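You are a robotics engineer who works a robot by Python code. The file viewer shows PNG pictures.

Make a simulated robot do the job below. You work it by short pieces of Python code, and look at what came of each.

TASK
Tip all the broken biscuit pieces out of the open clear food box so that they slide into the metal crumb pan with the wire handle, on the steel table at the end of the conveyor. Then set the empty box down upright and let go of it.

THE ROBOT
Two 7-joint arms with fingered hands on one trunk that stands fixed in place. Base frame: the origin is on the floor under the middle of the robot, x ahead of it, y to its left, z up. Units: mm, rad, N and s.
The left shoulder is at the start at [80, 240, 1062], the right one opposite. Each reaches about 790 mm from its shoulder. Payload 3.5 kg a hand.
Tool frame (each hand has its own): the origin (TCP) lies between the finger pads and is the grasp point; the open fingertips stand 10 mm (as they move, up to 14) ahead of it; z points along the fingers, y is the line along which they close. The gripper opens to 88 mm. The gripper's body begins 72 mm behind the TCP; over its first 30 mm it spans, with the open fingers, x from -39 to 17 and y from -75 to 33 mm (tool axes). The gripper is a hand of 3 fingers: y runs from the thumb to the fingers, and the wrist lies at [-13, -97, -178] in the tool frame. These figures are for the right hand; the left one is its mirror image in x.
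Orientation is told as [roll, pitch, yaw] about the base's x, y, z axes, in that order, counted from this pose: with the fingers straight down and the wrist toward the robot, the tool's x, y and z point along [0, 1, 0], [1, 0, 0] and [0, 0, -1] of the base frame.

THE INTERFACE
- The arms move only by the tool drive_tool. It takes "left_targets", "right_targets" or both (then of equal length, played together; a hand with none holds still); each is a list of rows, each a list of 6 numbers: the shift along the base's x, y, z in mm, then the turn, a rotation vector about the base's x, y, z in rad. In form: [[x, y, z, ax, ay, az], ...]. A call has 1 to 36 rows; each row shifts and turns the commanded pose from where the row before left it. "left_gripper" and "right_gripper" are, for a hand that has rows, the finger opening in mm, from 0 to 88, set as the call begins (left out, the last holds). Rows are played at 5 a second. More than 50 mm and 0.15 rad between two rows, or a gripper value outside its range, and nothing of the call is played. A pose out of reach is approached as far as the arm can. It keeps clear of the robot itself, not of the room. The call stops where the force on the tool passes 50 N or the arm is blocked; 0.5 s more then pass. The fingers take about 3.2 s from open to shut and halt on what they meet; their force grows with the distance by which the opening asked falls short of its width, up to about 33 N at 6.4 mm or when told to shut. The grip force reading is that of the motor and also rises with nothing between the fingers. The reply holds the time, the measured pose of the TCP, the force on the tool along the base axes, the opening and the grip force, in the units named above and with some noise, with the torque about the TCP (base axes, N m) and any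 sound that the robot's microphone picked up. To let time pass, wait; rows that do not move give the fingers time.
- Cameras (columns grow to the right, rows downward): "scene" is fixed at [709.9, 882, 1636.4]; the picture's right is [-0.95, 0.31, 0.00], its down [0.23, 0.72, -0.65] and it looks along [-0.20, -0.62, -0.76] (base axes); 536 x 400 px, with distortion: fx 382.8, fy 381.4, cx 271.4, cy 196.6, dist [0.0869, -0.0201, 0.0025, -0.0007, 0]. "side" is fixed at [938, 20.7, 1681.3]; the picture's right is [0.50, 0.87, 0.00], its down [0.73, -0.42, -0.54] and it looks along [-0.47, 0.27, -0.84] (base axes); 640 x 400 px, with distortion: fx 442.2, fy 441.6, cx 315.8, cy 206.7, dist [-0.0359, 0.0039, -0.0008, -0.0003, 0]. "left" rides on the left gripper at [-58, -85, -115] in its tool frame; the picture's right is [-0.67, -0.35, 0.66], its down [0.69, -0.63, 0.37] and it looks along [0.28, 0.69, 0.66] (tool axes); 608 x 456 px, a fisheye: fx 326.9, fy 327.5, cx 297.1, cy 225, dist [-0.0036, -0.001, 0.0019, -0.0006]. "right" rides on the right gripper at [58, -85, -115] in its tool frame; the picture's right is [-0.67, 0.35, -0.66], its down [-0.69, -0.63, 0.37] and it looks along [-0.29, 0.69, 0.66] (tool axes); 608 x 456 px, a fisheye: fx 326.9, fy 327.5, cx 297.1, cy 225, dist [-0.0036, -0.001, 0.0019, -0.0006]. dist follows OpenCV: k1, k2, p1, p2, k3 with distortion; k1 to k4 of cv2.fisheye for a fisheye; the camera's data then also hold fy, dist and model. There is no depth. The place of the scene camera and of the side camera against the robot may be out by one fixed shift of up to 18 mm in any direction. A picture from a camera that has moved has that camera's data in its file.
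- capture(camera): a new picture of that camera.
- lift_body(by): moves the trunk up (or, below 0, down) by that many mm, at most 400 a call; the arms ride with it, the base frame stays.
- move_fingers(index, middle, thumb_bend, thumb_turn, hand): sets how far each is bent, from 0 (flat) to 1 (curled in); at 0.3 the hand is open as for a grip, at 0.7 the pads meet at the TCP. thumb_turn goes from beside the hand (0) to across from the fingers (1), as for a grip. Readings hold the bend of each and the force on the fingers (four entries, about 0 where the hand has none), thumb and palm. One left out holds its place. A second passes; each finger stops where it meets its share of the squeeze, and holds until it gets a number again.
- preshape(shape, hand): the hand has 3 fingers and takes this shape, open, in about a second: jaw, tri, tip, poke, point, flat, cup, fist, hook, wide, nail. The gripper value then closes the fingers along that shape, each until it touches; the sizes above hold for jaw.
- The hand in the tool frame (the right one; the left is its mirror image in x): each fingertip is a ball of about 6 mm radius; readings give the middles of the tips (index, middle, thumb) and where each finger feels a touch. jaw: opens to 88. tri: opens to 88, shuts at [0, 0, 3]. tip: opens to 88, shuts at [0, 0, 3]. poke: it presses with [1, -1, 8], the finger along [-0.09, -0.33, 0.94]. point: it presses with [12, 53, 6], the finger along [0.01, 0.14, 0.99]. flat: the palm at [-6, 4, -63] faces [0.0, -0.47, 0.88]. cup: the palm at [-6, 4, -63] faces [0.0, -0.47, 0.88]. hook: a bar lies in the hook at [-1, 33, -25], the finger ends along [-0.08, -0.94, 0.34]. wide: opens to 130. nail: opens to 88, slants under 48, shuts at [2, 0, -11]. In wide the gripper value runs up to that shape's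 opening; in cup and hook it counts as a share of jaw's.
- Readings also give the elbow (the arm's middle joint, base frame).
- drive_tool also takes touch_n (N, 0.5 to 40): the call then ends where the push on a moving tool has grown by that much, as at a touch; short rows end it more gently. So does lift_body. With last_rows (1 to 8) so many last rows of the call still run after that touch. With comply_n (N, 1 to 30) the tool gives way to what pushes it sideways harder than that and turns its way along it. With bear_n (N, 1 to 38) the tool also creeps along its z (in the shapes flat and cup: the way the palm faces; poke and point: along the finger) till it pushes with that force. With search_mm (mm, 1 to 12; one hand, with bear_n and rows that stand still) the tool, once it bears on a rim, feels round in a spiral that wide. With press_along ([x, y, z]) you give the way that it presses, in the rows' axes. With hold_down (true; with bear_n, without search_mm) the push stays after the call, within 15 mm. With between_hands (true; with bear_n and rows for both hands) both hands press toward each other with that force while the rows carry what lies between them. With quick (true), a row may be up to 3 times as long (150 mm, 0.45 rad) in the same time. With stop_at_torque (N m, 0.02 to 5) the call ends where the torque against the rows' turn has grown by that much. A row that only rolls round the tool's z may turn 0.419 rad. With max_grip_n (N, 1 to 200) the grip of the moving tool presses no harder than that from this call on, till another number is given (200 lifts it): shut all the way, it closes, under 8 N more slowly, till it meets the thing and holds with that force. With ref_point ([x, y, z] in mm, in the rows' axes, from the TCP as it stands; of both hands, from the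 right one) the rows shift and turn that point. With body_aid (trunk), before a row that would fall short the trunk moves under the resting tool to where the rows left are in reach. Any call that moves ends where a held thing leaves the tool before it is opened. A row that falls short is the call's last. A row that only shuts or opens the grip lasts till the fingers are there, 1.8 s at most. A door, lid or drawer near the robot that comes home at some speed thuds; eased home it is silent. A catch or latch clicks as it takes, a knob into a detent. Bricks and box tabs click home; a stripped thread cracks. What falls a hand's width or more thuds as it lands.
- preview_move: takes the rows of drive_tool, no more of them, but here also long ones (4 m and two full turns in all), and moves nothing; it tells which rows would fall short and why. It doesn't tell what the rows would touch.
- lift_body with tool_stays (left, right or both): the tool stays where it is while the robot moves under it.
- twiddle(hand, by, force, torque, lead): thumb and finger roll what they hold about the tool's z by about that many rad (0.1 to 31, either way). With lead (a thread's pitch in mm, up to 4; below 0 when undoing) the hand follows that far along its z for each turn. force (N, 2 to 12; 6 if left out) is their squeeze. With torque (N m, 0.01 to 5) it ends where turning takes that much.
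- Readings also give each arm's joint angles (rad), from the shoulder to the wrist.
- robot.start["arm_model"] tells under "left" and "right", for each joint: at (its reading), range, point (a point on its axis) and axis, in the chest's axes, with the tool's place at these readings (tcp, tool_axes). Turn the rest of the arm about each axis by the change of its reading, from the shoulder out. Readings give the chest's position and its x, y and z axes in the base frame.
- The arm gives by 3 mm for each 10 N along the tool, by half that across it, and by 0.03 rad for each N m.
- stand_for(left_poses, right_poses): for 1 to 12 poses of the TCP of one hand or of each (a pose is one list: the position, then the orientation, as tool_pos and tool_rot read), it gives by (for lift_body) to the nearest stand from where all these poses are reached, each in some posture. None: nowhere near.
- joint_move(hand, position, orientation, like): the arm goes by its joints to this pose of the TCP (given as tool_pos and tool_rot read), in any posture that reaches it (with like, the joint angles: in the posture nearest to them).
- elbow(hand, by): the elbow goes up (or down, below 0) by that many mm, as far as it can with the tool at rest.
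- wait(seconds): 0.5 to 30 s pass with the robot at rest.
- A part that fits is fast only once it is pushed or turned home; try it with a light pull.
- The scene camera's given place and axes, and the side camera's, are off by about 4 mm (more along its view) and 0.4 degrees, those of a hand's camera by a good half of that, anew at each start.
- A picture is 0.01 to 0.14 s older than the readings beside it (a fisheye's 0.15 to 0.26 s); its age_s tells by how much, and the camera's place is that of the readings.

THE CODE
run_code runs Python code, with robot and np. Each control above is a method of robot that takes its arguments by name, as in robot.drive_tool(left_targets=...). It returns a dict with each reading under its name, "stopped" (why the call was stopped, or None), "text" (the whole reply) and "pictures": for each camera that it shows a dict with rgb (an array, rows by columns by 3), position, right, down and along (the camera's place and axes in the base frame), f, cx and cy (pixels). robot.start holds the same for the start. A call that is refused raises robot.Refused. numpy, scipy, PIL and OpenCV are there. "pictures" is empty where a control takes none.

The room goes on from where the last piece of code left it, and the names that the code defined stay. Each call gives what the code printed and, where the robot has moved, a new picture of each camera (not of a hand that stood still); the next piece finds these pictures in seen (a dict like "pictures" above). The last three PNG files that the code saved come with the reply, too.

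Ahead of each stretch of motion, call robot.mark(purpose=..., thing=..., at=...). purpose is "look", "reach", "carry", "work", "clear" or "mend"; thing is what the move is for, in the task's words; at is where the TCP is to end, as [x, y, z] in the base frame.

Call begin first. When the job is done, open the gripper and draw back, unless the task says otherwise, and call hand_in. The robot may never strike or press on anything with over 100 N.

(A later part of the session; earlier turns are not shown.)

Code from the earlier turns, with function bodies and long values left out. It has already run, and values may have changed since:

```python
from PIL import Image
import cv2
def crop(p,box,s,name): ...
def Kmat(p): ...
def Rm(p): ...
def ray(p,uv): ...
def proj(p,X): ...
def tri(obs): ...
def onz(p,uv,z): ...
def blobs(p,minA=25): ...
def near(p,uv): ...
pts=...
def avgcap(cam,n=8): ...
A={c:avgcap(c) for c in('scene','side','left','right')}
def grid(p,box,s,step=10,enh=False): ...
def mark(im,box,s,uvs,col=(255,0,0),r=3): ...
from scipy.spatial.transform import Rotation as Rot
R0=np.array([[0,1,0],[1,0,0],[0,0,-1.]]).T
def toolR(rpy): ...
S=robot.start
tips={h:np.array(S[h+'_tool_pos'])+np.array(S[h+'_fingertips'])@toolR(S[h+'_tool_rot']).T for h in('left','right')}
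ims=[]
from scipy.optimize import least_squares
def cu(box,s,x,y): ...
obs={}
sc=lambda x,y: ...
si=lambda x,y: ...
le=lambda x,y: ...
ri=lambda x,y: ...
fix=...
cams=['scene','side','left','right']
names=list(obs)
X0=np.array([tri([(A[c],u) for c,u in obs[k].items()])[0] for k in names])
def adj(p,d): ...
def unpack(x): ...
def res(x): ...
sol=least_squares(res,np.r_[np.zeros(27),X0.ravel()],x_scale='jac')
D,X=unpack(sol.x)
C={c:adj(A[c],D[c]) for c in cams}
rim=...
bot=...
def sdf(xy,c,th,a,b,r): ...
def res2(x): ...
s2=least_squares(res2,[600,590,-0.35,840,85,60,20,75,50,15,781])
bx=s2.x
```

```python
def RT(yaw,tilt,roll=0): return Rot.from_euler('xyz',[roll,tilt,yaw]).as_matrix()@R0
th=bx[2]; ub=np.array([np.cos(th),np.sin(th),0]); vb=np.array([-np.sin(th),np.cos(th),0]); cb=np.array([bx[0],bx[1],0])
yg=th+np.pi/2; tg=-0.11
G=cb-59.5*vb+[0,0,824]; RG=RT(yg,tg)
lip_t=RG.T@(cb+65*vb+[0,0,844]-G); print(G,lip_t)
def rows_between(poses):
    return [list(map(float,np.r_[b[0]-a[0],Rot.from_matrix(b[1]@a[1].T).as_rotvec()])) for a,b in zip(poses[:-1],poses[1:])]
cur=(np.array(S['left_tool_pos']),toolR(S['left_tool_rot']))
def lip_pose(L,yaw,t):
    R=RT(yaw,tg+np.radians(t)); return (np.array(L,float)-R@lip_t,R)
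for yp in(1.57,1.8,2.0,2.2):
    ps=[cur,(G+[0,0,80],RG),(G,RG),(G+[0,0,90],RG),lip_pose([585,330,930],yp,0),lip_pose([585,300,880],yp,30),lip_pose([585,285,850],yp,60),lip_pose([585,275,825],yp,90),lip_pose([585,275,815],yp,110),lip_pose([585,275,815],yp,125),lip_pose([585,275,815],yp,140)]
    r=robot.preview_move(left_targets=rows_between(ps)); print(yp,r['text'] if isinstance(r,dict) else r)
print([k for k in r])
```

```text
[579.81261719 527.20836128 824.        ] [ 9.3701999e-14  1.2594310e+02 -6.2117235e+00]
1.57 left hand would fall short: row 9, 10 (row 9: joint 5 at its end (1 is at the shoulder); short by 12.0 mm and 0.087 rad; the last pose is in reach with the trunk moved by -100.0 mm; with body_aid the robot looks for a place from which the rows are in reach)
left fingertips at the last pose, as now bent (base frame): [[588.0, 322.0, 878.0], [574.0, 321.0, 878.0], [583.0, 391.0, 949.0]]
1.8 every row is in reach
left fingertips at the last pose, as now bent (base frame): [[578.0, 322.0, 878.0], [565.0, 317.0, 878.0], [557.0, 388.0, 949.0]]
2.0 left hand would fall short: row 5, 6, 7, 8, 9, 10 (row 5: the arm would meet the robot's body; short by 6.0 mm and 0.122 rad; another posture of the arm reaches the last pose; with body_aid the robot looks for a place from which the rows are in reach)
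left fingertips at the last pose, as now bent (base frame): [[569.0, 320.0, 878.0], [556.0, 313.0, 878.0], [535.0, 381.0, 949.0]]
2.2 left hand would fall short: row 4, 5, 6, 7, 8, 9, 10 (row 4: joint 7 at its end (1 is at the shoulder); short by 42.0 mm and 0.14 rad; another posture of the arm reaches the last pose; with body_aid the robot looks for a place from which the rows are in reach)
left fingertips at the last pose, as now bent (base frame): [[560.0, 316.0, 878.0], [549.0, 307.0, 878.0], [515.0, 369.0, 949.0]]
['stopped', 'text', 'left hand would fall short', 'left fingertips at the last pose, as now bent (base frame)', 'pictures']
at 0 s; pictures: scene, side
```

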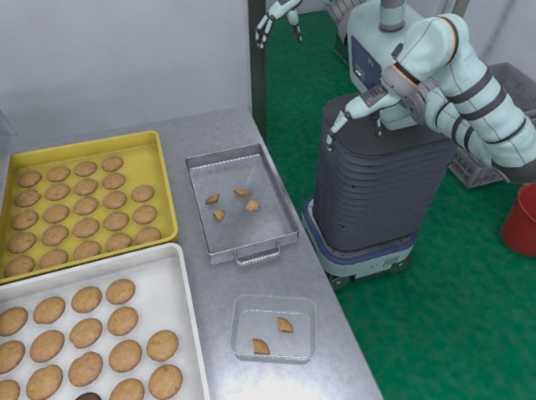

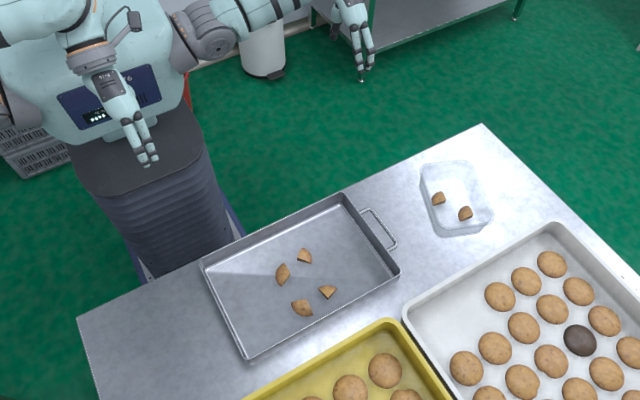

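```python
up=-RG[:,2]
def test(yp,L=(585,275,815),tmax=132):
    L=np.array(L,float)
    ps=[cur,(G+up*75,RG),(G,RG),(G+[0,0,90],RG),lip_pose(L+[0,65,115],1.55,0)]
    for t,dy,dz,f in((15,50,100,.3),(30,35,85,.55),(45,22,65,.75),(60,12,45,.9),(75,5,27,1),(90,0,12,1),(100,0,5,1),(110,0,0,1),(120,0,0,1),(tmax,0,0,1)):
        ps.append(lip_pose(L+[0,dy,dz],1.55+(yp-1.55)*f,t))
    ps=ps+ps[-2:0:-1]
    r=robot.preview_move(left_targets=rows_between(ps)); print(yp,L,len(ps),r['text'].split('\n')[0])
for yp in(1.6,1.7,1.8,1.9,2.0):
    test(yp); test(yp,(570,275,815))
```

```text
1.6 [585. 275. 815.] 28 left hand would fall short: row 14, 15 (row 14: joint 5 at its end (1 is at the shoulder); short by 17.0 mm and 0.14 rad; another posture of the arm reaches the last pose; with body_aid the robot looks for a place from which the rows are in reach)
1.6 [570. 275. 815.] 28 left hand would fall short: row 14, 15 (row 14: joint 5 at its end (1 is at the shoulder); short by 22.0 mm and 0.175 rad; another posture of the arm reaches the last pose; with body_aid the robot looks for a place from which the rows are in reach)
1.7 [585. 275. 815.] 28 every row is in reach
1.7 [570. 275. 815.] 28 every row is in reach
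1.8 [585. 275. 815.] 28 every row is in reach
1.8 [570. 275. 815.] 28 every row is in reach
1.9 [585. 275. 815.] 28 every row is in reach
1.9 [570. 275. 815.] 28 every row is in reach
2.0 [585. 275. 815.] 28 every row is in reach
2.0 [570. 275. 815.] 28 every row is in reach
at 0 s; pictures: scene, side
```

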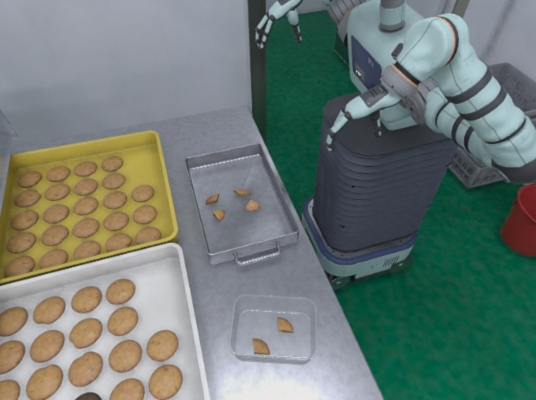

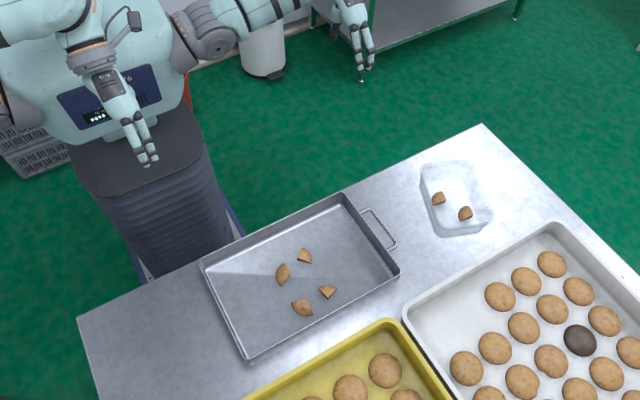

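```python
from scipy.spatial.transform import Slerp
def ease(n,a=0.25):
    t=(np.arange(n)+.5)/n; v=np.minimum(1,np.minimum(t/a,(1-t)/a)); return np.r_[0,np.cumsum(v)/v.sum()]
def bez(ctrl,s):
    c=[np.array(x,float) for x in ctrl]
    while len(c)>1: c=[a+(b-a)*s for a,b in zip(c[:-1],c[1:])]
    return c[0]
cmd=cur
def play(poses,**kw):
    global cmd,last
    rows=rows_between([cmd]+poses); a=np.array(rows)
    print(len(rows),'rows, max',np.linalg.norm(a[:,:3],axis=1).max().round(1),np.linalg.norm(a[:,3:],axis=1).max().round(3))
    last=robot.drive_tool(left_targets=rows,**kw); cmd=poses[-1]
    print('stopped',last['stopped']); print('\n'.join(l for l in last['text'].split('\n') if not l.startswith('right')))
    print('aim',cmd[0].round(1),'rot err',Rot.from_matrix(toolR(last['left_tool_rot'])@cmd[1].T).as_rotvec().round(3))
    return last
pre=G+up*70
poses=[]
for s in ease(15)[1:]:
    f=min(1,s/0.93)
    poses.append((bez([cur[0],pre+up*110,pre],s),RT(yg*f,tg*f)))
print(robot.preview_move(left_targets=rows_between([cmd]+poses))['text'])
robot.mark(purpose='reach',thing='open clear food box',at=G.round().tolist())
r=play(poses,left_gripper=34)
```

```text
every row is in reach
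left fingertips at the last pose, as now bent (base frame): [[598.0, 564.0, 899.0], [585.0, 570.0, 898.0], [558.0, 474.0, 889.0]]
15 rows, max 38.1 0.115
stopped None
time_s: 4.1
left_tool_pos: [576.0, 519.5, 896.0]
left_tool_rot: [0.002, -0.112, 1.2]
left_force: [0.0, 0.4, -0.2]
left_moment: [0.0, 0.0, -0.01]
left_gripper_width: 33.2
left_grip_force: 0.1
left_shape: jaw
left_bend: [0.55, 0.55, 0.56, 1.0]
left_finger forces: [0.1, 0.0, 0.1, 0.0, 0.1, 0.0]
left_fingertips: [[-4.9, 22.9, 2.6], [8.5, 23.1, 3.2], [-0.5, -24.3, 2.2]]
left_joint angles: [-0.88, 2.501, 0.627, 1.408, 1.735, -1.218, 2.168]
left_elbow: [261.1, 431.2, 1200.1]
left joints allow a turn about the tool's z of: [1.047, -0.349]
trunk travel left (down, up): [-153.0, 301.0]
chest position: [44.7, 1.9, 1072.2]
chest axes: [[0.9709, -0.0003, -0.2394], [0.0, 1.0, -0.0013], [0.2394, 0.0013, 0.9709]]
aim [577.1 520.  893.6] rot err [ 0.003  0.001 -0.003]
at 4 s; pictures: scene, left, side
```

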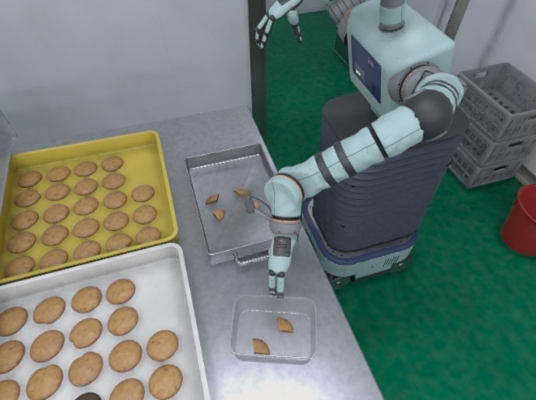

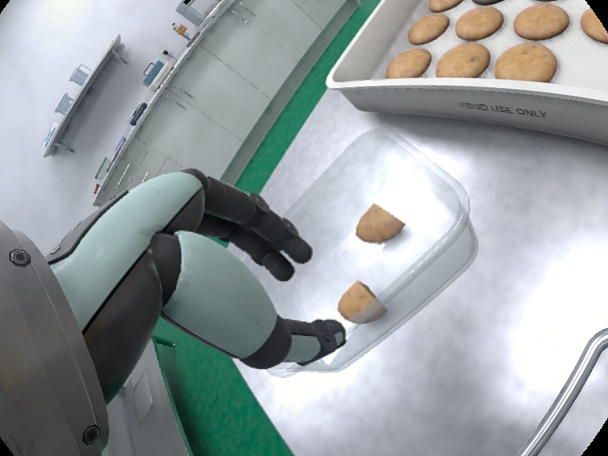

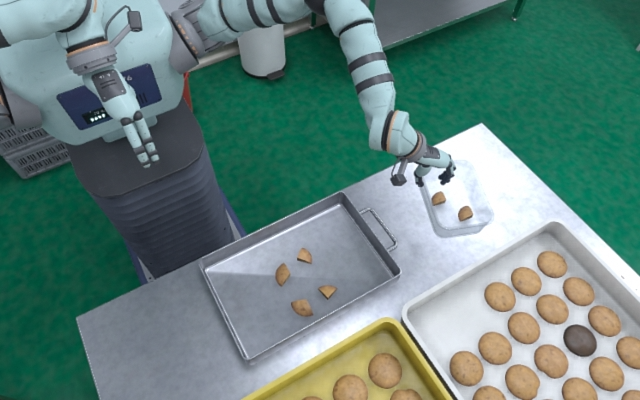

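```python
def rrect(a,b,r,z,n=6,m=8):
    o=[]
    cs=[(a-r,b-r,0),(-(a-r),b-r,np.pi/2),(-(a-r),-(b-r),np.pi),(a-r,-(b-r),1.5*np.pi)]
    for i,(cx,cy,t0) in enumerate(cs):
        for t in np.linspace(t0,t0+np.pi/2,n): o.append([cx+r*np.cos(t),cy+r*np.sin(t),z])
        nx=cs[(i+1)%4]; e=np.array([nx[0]+r*np.cos(nx[2]),nx[1]+r*np.sin(nx[2]),z]); s=np.array(o[-1])
        for f in np.linspace(0,1,m+2)[1:-1]: o.append(list(s+(e-s)*f))
    return np.array(o)
Rb=Rot.from_euler('z',th).as_matrix()
rimW=rrect(*bx[4:7],bx[3])@Rb.T+cb; botW=rrect(*bx[7:10],bx[10])@Rb.T+cb
L1=avgcap('left',4)
box=(240,110,500,390); im=grid(L1,box,4,enh=(90,255)); mark(im,box,4,proj(L1,rimW),r=2); mark(im,box,4,proj(L1,botW),(0,0,255),r=2); mark(im,box,4,proj(L1,X[:2]),(0,255,0)); mark(im,box,4,proj(L1,G),(255,0,255))
Image.fromarray(im).save('a.png')
```

```text
at 4 s; pictures: a.png
```

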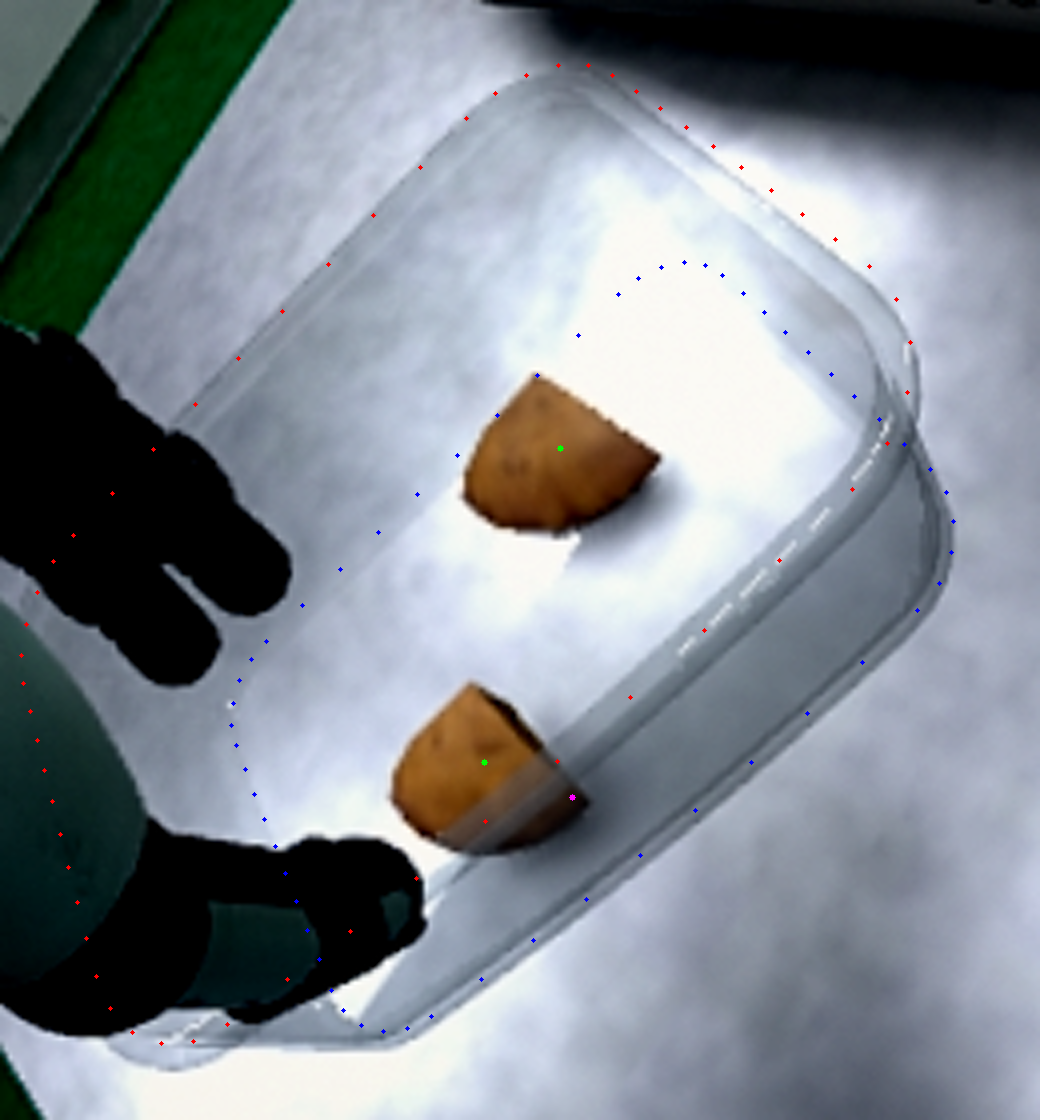

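```python
G=G+[0.8,0.5,-4]
robot.mark(purpose='reach',thing='open clear food box',at=G.round().tolist())
p0=cmd[0]
r=play([(p0+(G-p0)*s,RG) for s in ease(6,0.4)[1:]])
if r['stopped'] is None and np.linalg.norm(r['left_force'])<3:
    r=play([(G,RG)]*6,left_gripper=0)
```

```text
6 rows, max 20.2 0.0
stopped None
time_s: 5.6
left_tool_pos: [579.2, 529.0, 822.0]
left_tool_rot: [0.002, -0.112, 1.2]
left_force: [-0.1, 0.0, 0.4]
left_moment: [-0.02, 0.01, 0.0]
left_gripper_width: 33.2
left_grip_force: 0.1
left_shape: jaw
left_bend: [0.55, 0.55, 0.56, 1.0]
left_finger forces: [0.0, 0.1, 0.0, 0.0, 0.0, 0.1]
left_fingertips: [[-4.9, 22.9, 2.6], [8.5, 23.1, 3.2], [-0.5, -24.3, 2.2]]
left_joint angles: [-1.148, 2.552, 0.749, 1.311, 1.602, -1.112, 2.231]
left_elbow: [285.9, 431.3, 1152.6]
left joints allow a turn about the tool's z of: [0.873, 0.0]
trunk travel left (down, up): [-153.0, 301.0]
chest position: [46.4, 1.0, 1070.9]
chest axes: [[0.9706, -0.0003, -0.2406], [0.0, 1.0, -0.0013], [0.2406, 0.0012, 0.9706]]
aim [580.6 527.7 820. ] rot err [ 0.003  0.001 -0.003]
6 rows, max 0.0 0.0
stopped None
time_s: 8.1
left_tool_pos: [579.3, 529.2, 822.0]
left_tool_rot: [0.002, -0.114, 1.2]
left_force: [-0.8, 1.5, 1.6]
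left_mean force: [0.11, -0.14, 0.06]
left_moment: [0.07, -0.04, -0.02]
left_gripper_width: 0.1
left_grip_force: 33.0
left_shape: jaw
left_bend: [0.71, 0.71, 0.69, 1.0]
left_finger forces: [19.9, 10.2, 0.1, 0.0, 30.4, 0.0]
left_fingertips: [[-4.7, 2.6, 3.1], [10.3, 3.0, 3.0], [0.2, -6.2, 2.4]]
left_touch: [[-5.4, 0.0, 2.6], [9.7, 0.0, 2.5], [-0.3, -3.0, 2.1]]
left_joint angles: [-1.148, 2.552, 0.747, 1.312, 1.6, -1.112, 2.234]
left_elbow: [284.1, 429.1, 1154.1]
left joints allow a turn about the tool's z of: [0.873, 0.0]
trunk travel left (down, up): [-153.0, 301.0]
chest position: [46.6, 0.9, 1070.9]
chest axes: [[0.9706, -0.0003, -0.2407], [0.0, 1.0, -0.0012], [0.2407, 0.0012, 0.9706]]
aim [580.6 527.7 820. ] rot err [ 0.004  0.    -0.003]
at 8 s; pictures: scene, left, side
```

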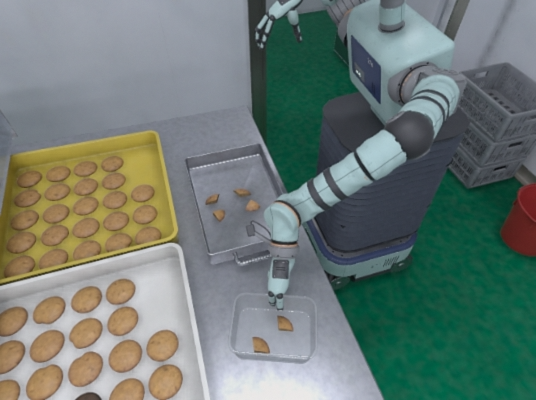

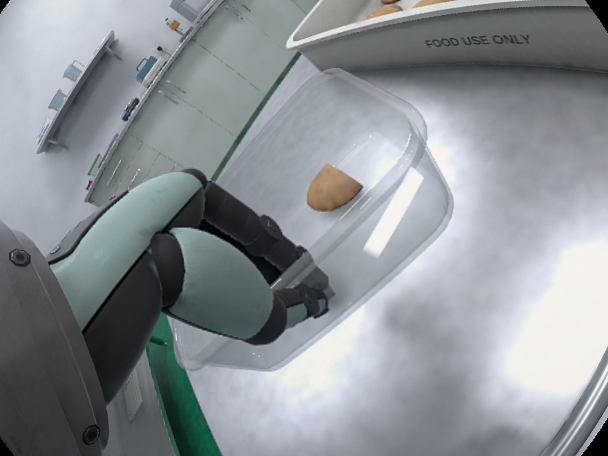

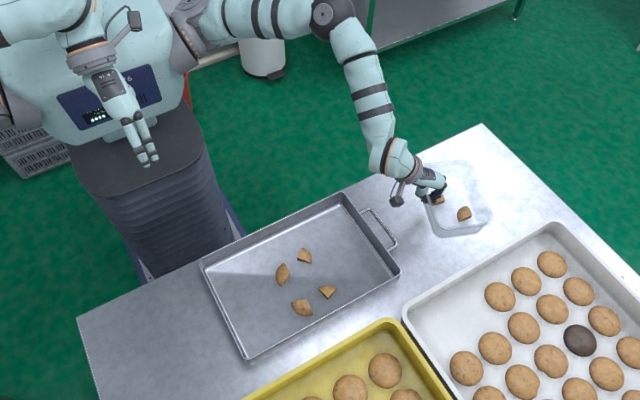

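```python
L2=avgcap('left',4); held0={c:adj(avgcap(c,4),D[c]) for c in('scene','side')}
Gmeas=(np.array(last['left_tool_pos']),toolR(last['left_tool_rot']))
top=G+[0,-20,95]
poses=[(bez([G,G+[0,0,60],top],s),RG) for s in ease(8,0.4)[1:]]
robot.mark(purpose='carry',thing='open clear food box',at=top.round().tolist())
r=play(poses)
L3=avgcap('left',4)
box=(150,50,470,390)
Image.fromarray(np.hstack([grid(L2,box,2,enh=(60,255)),grid(L3,box,2,enh=(60,255))])).save('a.png')
```

```text
8 rows, max 21.1 0.0
stopped None
time_s: 10.2
left_tool_pos: [578.8, 508.7, 917.4]
left_tool_rot: [0.004, -0.106, 1.206]
left_force: [-0.1, -0.5, -1.1]
left_moment: [-0.05, -0.01, 0.02]
left_gripper_width: 0.1
left_grip_force: 32.9
left_shape: jaw
left_bend: [0.71, 0.7, 0.68, 1.0]
left_finger forces: [21.3, 13.2, 0.1, 0.1, 34.2, 0.0]
left_fingertips: [[-4.7, 2.0, 3.5], [9.3, 5.9, 3.5], [1.4, -4.8, 0.5]]
left_touch: [[-5.2, 0.1, 2.0], [10.6, 3.6, 2.3], [1.3, -1.9, 1.9]]
left_joint angles: [-0.885, 2.466, 0.744, 1.414, 1.758, -1.349, 2.176]
left_elbow: [260.0, 435.0, 1198.7]
left joints allow a turn about the tool's z of: [1.745, -0.349]
trunk travel left (down, up): [-153.0, 301.0]
chest position: [46.7, 1.1, 1070.8]
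chest axes: [[0.9705, -0.0003, -0.2409], [0.0, 1.0, -0.0014], [0.2409, 0.0014, 0.9705]]
aim [580.6 507.7 915. ] rot err [-0.002  0.005  0.003]
at 10 s; pictures: scene, left, side, a.png
```

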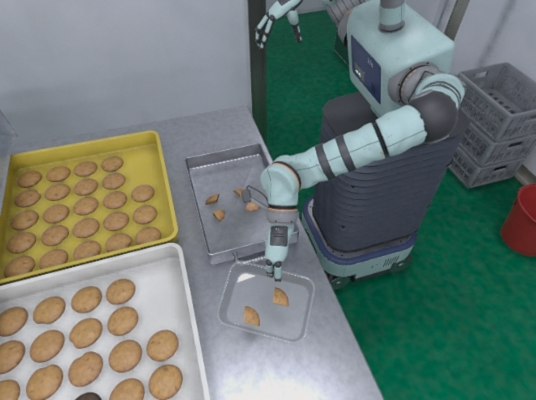

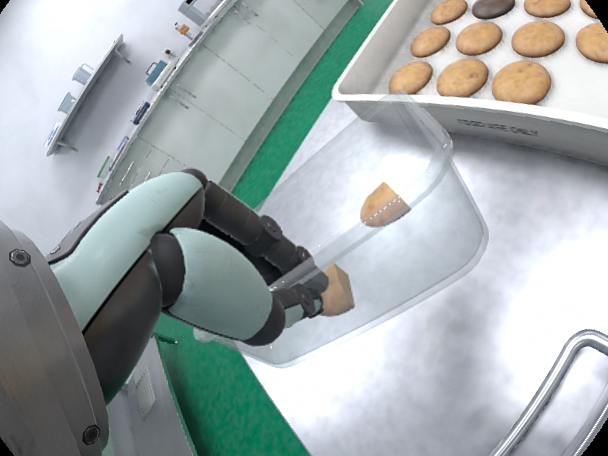

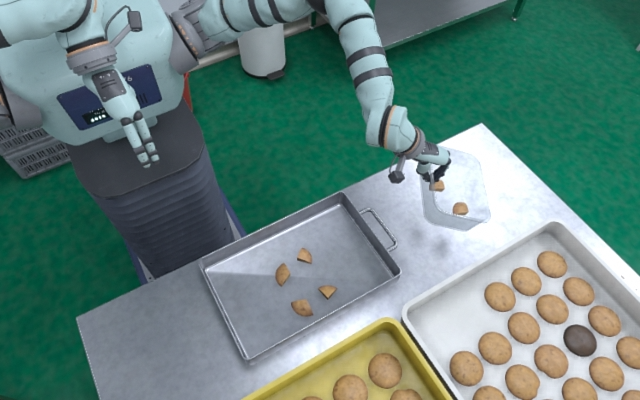

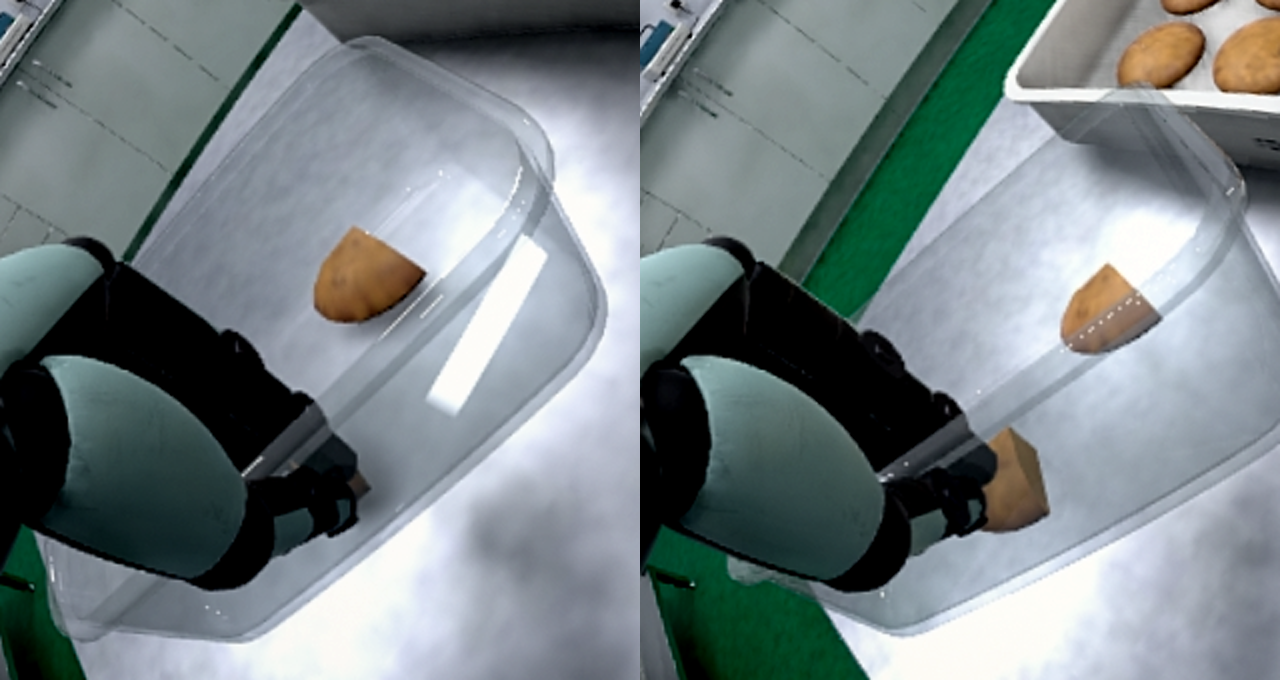

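```python
H1={c:adj(avgcap(c,4),D[c]) for c in('scene','side')}; H1['left']=avgcap('left',2)
print(np.abs(H1['left']['rgb'].astype(float)-L3['rgb']).mean())
Image.fromarray(grid(H1['scene'],(210,250,325,350),8,enh=(90,210))).save('a.png')
Image.fromarray(grid(H1['side'],(405,140,505,240),8,enh=(150,255))).save('b.png')
Image.fromarray(grid(H1['left'],(180,80,500,380),3,enh=(90,255))).save('c.png')
```

```text
7.123881867497691
at 10 s; pictures: a.png, b.png, c.png
```

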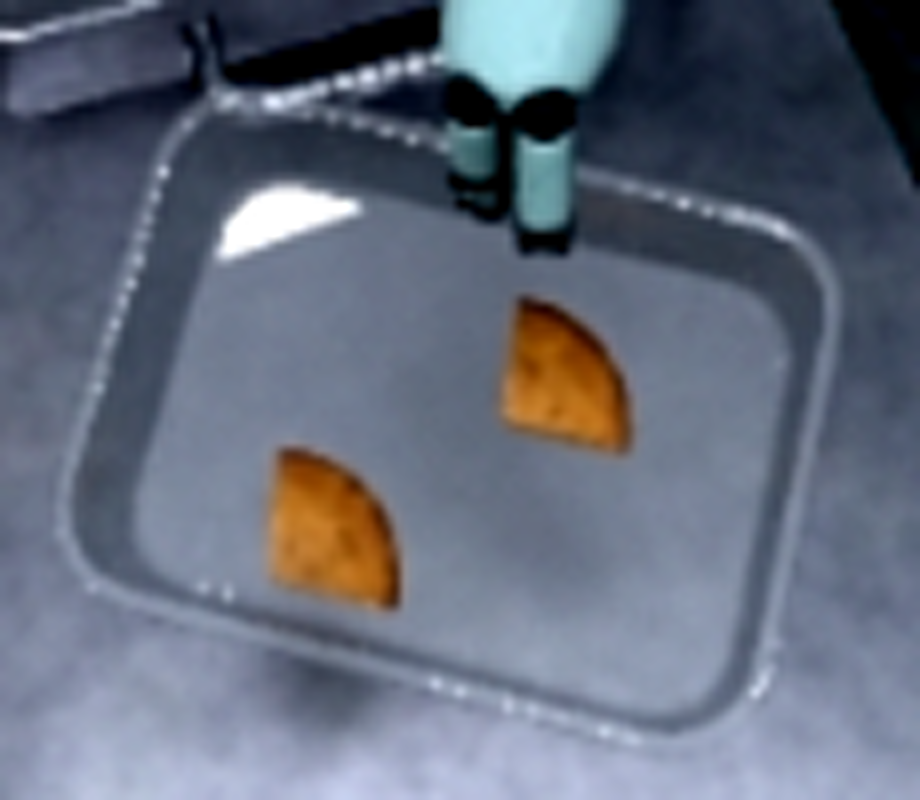

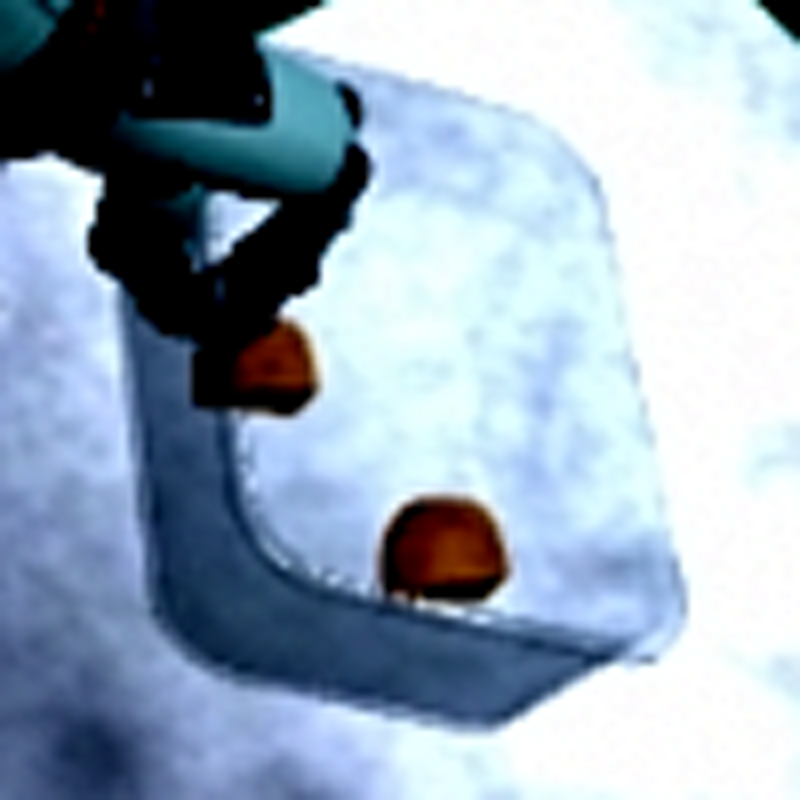

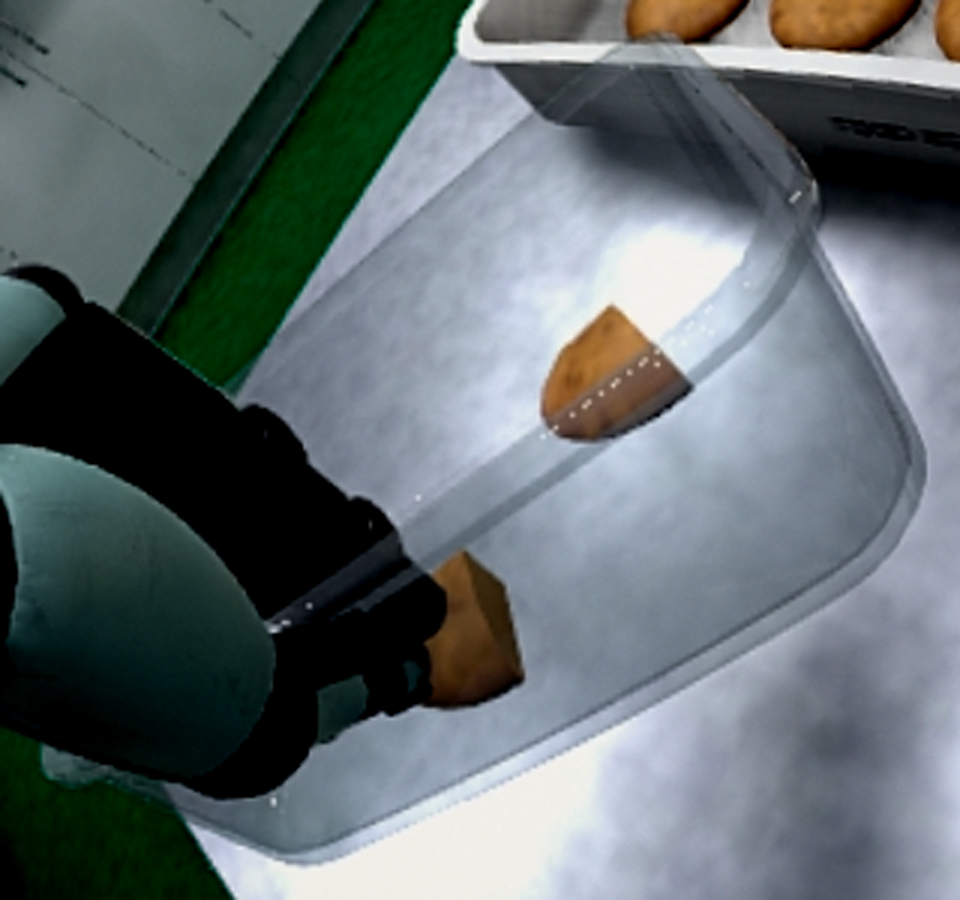

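```python
# box model, origin at the middle of its underside
rimM=rrect(90,65,25,61.5,n=12,m=40); botM=rrect(80,55.5,19.5,3,n=12,m=40)
def polyd(uv,poly):
    a=poly;b=np.roll(poly,-1,0);d=b-a;t=np.clip(((uv-a)*d).sum(1)/((d*d).sum(1)+1e-12),0,1);q=a+d*t[:,None];e=np.linalg.norm(q-uv,axis=1);i=e.argmin()
    return e[i]*np.sign(d[i,0]*(uv-q[i])[1]-d[i,1]*(uv-q[i])[0])
def fitbox(cams,rimO,botO,p0,Rb0,extra=None):
    def f(x):
        R=Rot.from_rotvec(x[3:]).as_matrix()@Rb0; r=[]
        for M,O in((rimM,rimO),(botM,botO)):
            W=M@R.T+x[:3]
            for c in O:
                pl=proj(cams[c],W); r+=[polyd(u,pl)/(3 if c=='left' else .7) for u in O[c]]
        if extra: r+=list(extra(x[:3],R))
        return r
    s=least_squares(f,np.r_[p0,0,0,0],x_scale=[1,1,1,.01,.01,.01]); print('rms',np.std(s.fun))
    return s.x[:3],Rot.from_rotvec(s.x[3:]).as_matrix()@Rb0
rimO={'scene':[cu((210,250),8,*p) for p in[(330,108),(620,178),(760,210),(825,255),(838,330),(805,520),(770,690),(690,745),(450,695),(200,628),(90,585),(58,510),(95,370),(160,160),(195,105)]],
'side':[cu((405,140),8,*p) for p in[(280,48),(420,85),(530,118),(600,185),(640,380),(688,600),(655,660),(480,630),(300,590),(230,490)]],
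'left':[cu((180,80),3,*p) for p in[(290,335),(450,185),(600,62),(660,35),(750,110),(815,195),(480,500),(50,770)]]}
botO={'scene':[cu((210,250),8,*p) for p in[(400,200),(700,270),(765,480),(735,640),(185,330),(145,470)]],
'side':[cu((405,140),8,*p) for p in[(125,350),(150,600),(220,680),(400,718)]],
'left':[cu((180,80),3,*p) for p in[(928,470),(870,580),(600,735),(400,835),(300,868)]]}
pb,Rbx=fitbox(H1,rimO,botO,[600,545,860],Rot.from_euler('xyz',[-.3,0,-.6]).as_matrix())
print(pb,np.degrees(Rot.from_matrix(Rbx).as_euler('xyz')))
W=np.vstack([rimM,botM])@Rbx.T+pb; print(W.min(0),W.max(0))
T=(np.array(last['left_tool_pos']),toolR(last['left_tool_rot']))
Rbt=T[1].T@Rbx; pbt=T[1].T@(pb-T[0]); print('tcp in box',Rbx.T@(T[0]-pb)); print(Rbt.round(3))
ims=[]
for c,box,s in(('scene',(210,250,310,350),6),('side',(405,140,505,240),6),('left',(190,80,490,380),2)):
    im=grid(H1[c],box,s); mark(im,box,s,proj(H1[c],W[::4]),r=1); ims.append(im)
Image.fromarray(np.hstack(ims)).save('a.png')
```

```text
rms 0.6025516290682998
[600.82362355 542.01638631 854.367725  ] [-16.99790045  -0.61420999 -32.22448838]
[509.66981941 462.58619689 840.36420732] [710.08457478 648.70020805 932.87532399]
tcp in box [ -0.18992052 -56.61238669  48.61163323]
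[[-0.98  -0.192 -0.044]
 [-0.194  0.901  0.388]
 [-0.035  0.389 -0.921]]
at 10 s; pictures: a.png
```

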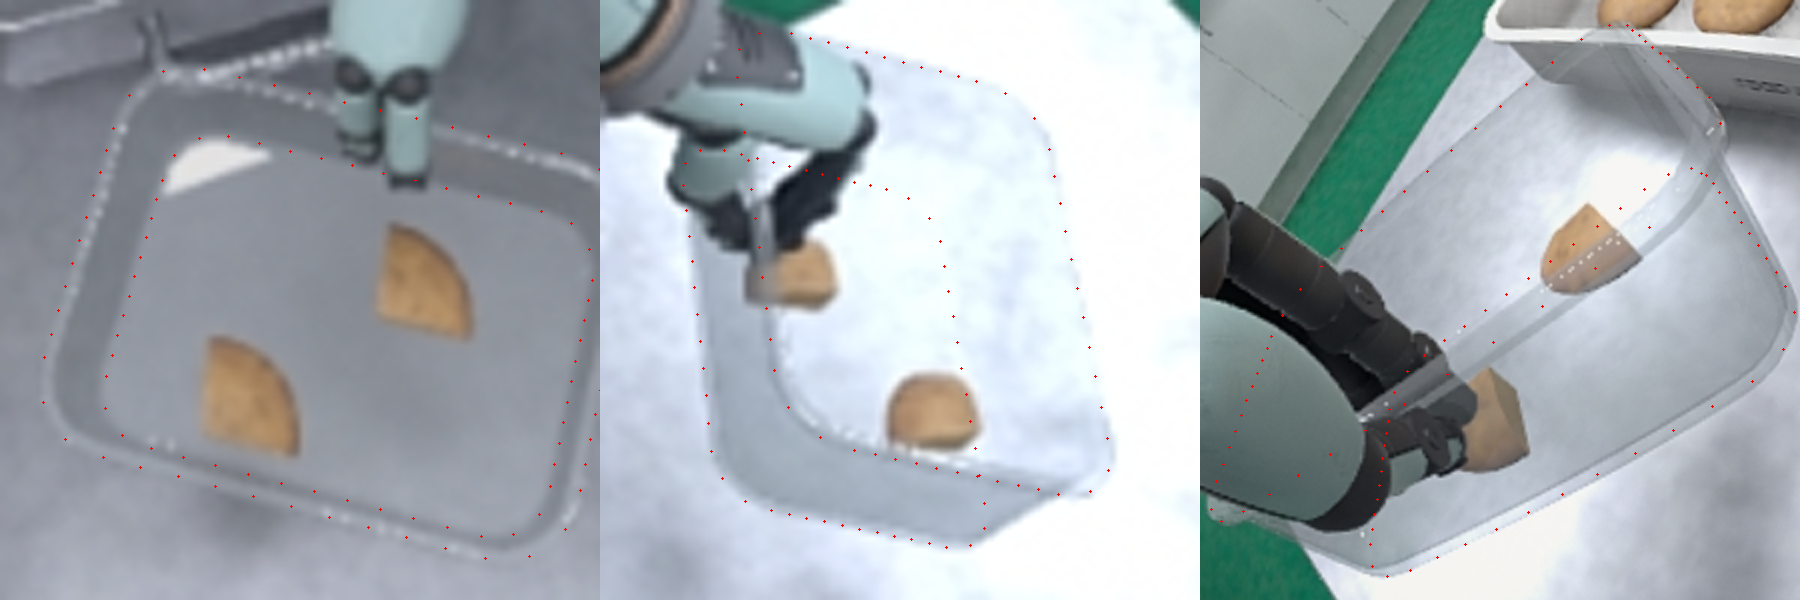

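```python
r=robot.wait(seconds=0.6)
print({k:r[k] for k in r if k.startswith('left') and any(s in k for s in('force','touch','tips','moment'))},r['time_s'])
L4=avgcap('left',4); H2={c:adj(avgcap(c,4),D[c]) for c in('scene','side')}
for p in(L3,H1['left'],L4): print(near(p,(385,205)))
for H in(H1,H2): print(near(H['scene'],(251,316)),near(H['scene'],(281,297)),near(H['side'],(460,208)))
box=(240,200,380,350)
Image.fromarray(np.hstack([grid(p,box,4,enh=(0,200)) for p in(L2,L3,L4)])).save('a.png')
```

```text
{'left_force': [0.0, 0.4, -1.6], 'left_mean force': [0.03, -0.1, -1.7], 'left_moment': [-0.05, 0.05, 0.0], 'left_grip_force': 32.3, 'left_finger forces': [21.4, 13.1, 0.1, 0.0, 34.2, 0.0], 'left_fingertips': [[-4.7, 2.0, 3.5], [9.3, 5.9, 3.5], [1.4, -4.8, 0.5]], 'left_touch': [[-4.3, -0.3, 1.4], [9.8, 2.8, 2.5], [0.5, -1.6, 1.3]]} 10.8
[380.4 203.3]
[380.  202.8]
[377.9 204.1]
[250.8 316.2] [279.8 297.4] [460.1 208.3]
[250.9 316. ] [279.9 297.1] [459.8 208.1]
at 11 s; pictures: scene, side, a.png
```

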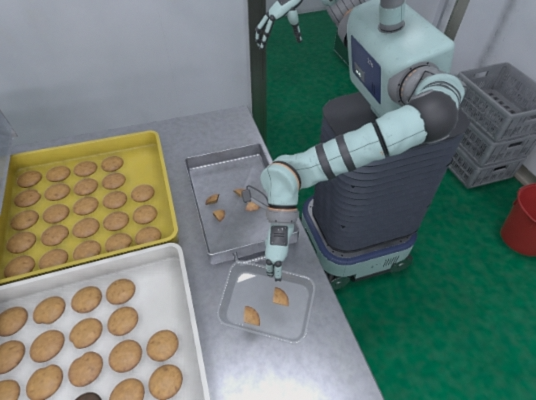

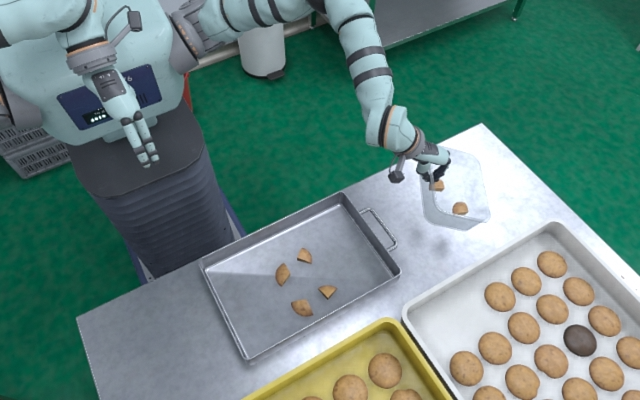

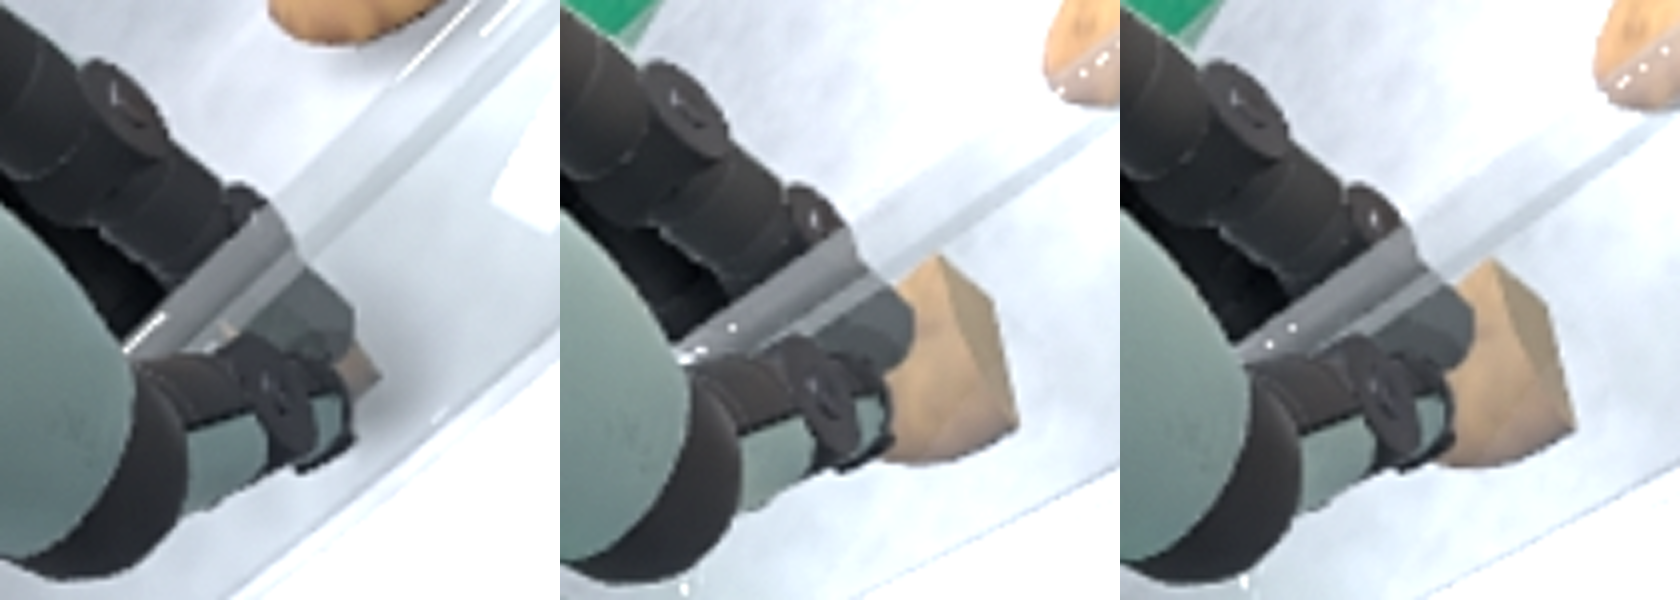

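```python
from scipy.interpolate import PchipInterpolator
def Rtool(psi,t,Rbt_=None):
    return Rot.from_euler('xyz',[-t,0,psi],degrees=True).as_matrix()@(Rbt if Rbt_ is None else Rbt_).T
print(Rot.from_matrix(Rtool(-32.2,17)@cmd[1].T).as_rotvec())
for psi in(0,8,15,22,30,40):
    ps=[cmd]+[(np.array(p,float),Rtool(a,t)) for p,a,t in[((578,440,950),-24,17),((575,340,960),-12,25),((572,280,958),-12+(psi+12)*.5,50),((572,268,953),-12+(psi+12)*.8,75),((570,275,948),psi,95),((566,295,943),psi,115),((562,315,940),psi,130),((560,325,945),psi,145),((558,330,955),psi,160),((558,330,965),psi,170)]]
    print(psi,robot.preview_move(left_targets=rows_between(ps))['text'].split('\n')[0])
print(tri([(C['scene'],sc(425,803)),(C['side'],si(1030,325)),(C['left'],le(82,735))]),tri([(C['scene'],sc(655,735)),(C['side'],si(897,145)),(C['left'],le(218,910))]))
```

```text
[0.00338457 0.01422543 0.00346782]
0 left hand would fall short: row 2, 3, 4, 5, 6, 7, 8, 9, 10 (row 2: joint 1, 2 at its end (1 is at the shoulder); short by 61.0 mm and 0.157 rad; another posture of the arm reaches the last pose; with body_aid the robot looks for a place from which the rows are in reach)
8 left hand would fall short: row 2, 3, 4, 5, 6, 7, 8, 9, 10 (row 2: joint 1, 2 at its end (1 is at the shoulder); short by 61.0 mm and 0.157 rad; another posture of the arm reaches the last pose; with body_aid the robot looks for a place from which the rows are in reach)
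15 left hand would fall short: row 2, 3, 4, 5, 6, 7, 8, 9, 10 (row 2: joint 1, 2 at its end (1 is at the shoulder); short by 61.0 mm and 0.157 rad; another posture of the arm reaches the last pose; with body_aid the robot looks for a place from which the rows are in reach)
22 left hand would fall short: row 2, 3, 4, 5, 6, 7, 8, 9, 10 (row 2: joint 1, 2 at its end (1 is at the shoulder); short by 61.0 mm and 0.157 rad; another posture of the arm reaches the last pose; with body_aid the robot looks for a place from which the rows are in reach)
30 left hand would fall short: row 2, 3, 4, 6, 7, 8, 9, 10 (row 2: joint 1, 2 at its end (1 is at the shoulder); short by 61.0 mm and 0.157 rad; another posture of the arm reaches the last pose; with body_aid the robot looks for a place from which the rows are in reach)
40 left hand would fall short: row 2, 3, 4, 6, 7, 8, 9, 10 (row 2: joint 1, 2 at its end (1 is at the shoulder); short by 61.0 mm and 0.157 rad; another posture of the arm reaches the last pose; with body_aid the robot looks for a place from which the rows are in reach)
(array([630.9, 401.9, 814.3]), [[-1.2, -0.2], [0.4, -0.8], [1.0, 1.0]]) (array([528. , 401.6, 815.5]), [[0.4, -0.3], [0.8, 0.3], [0.7, -0.3]])
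at 11 s; pictures: scene, side
```

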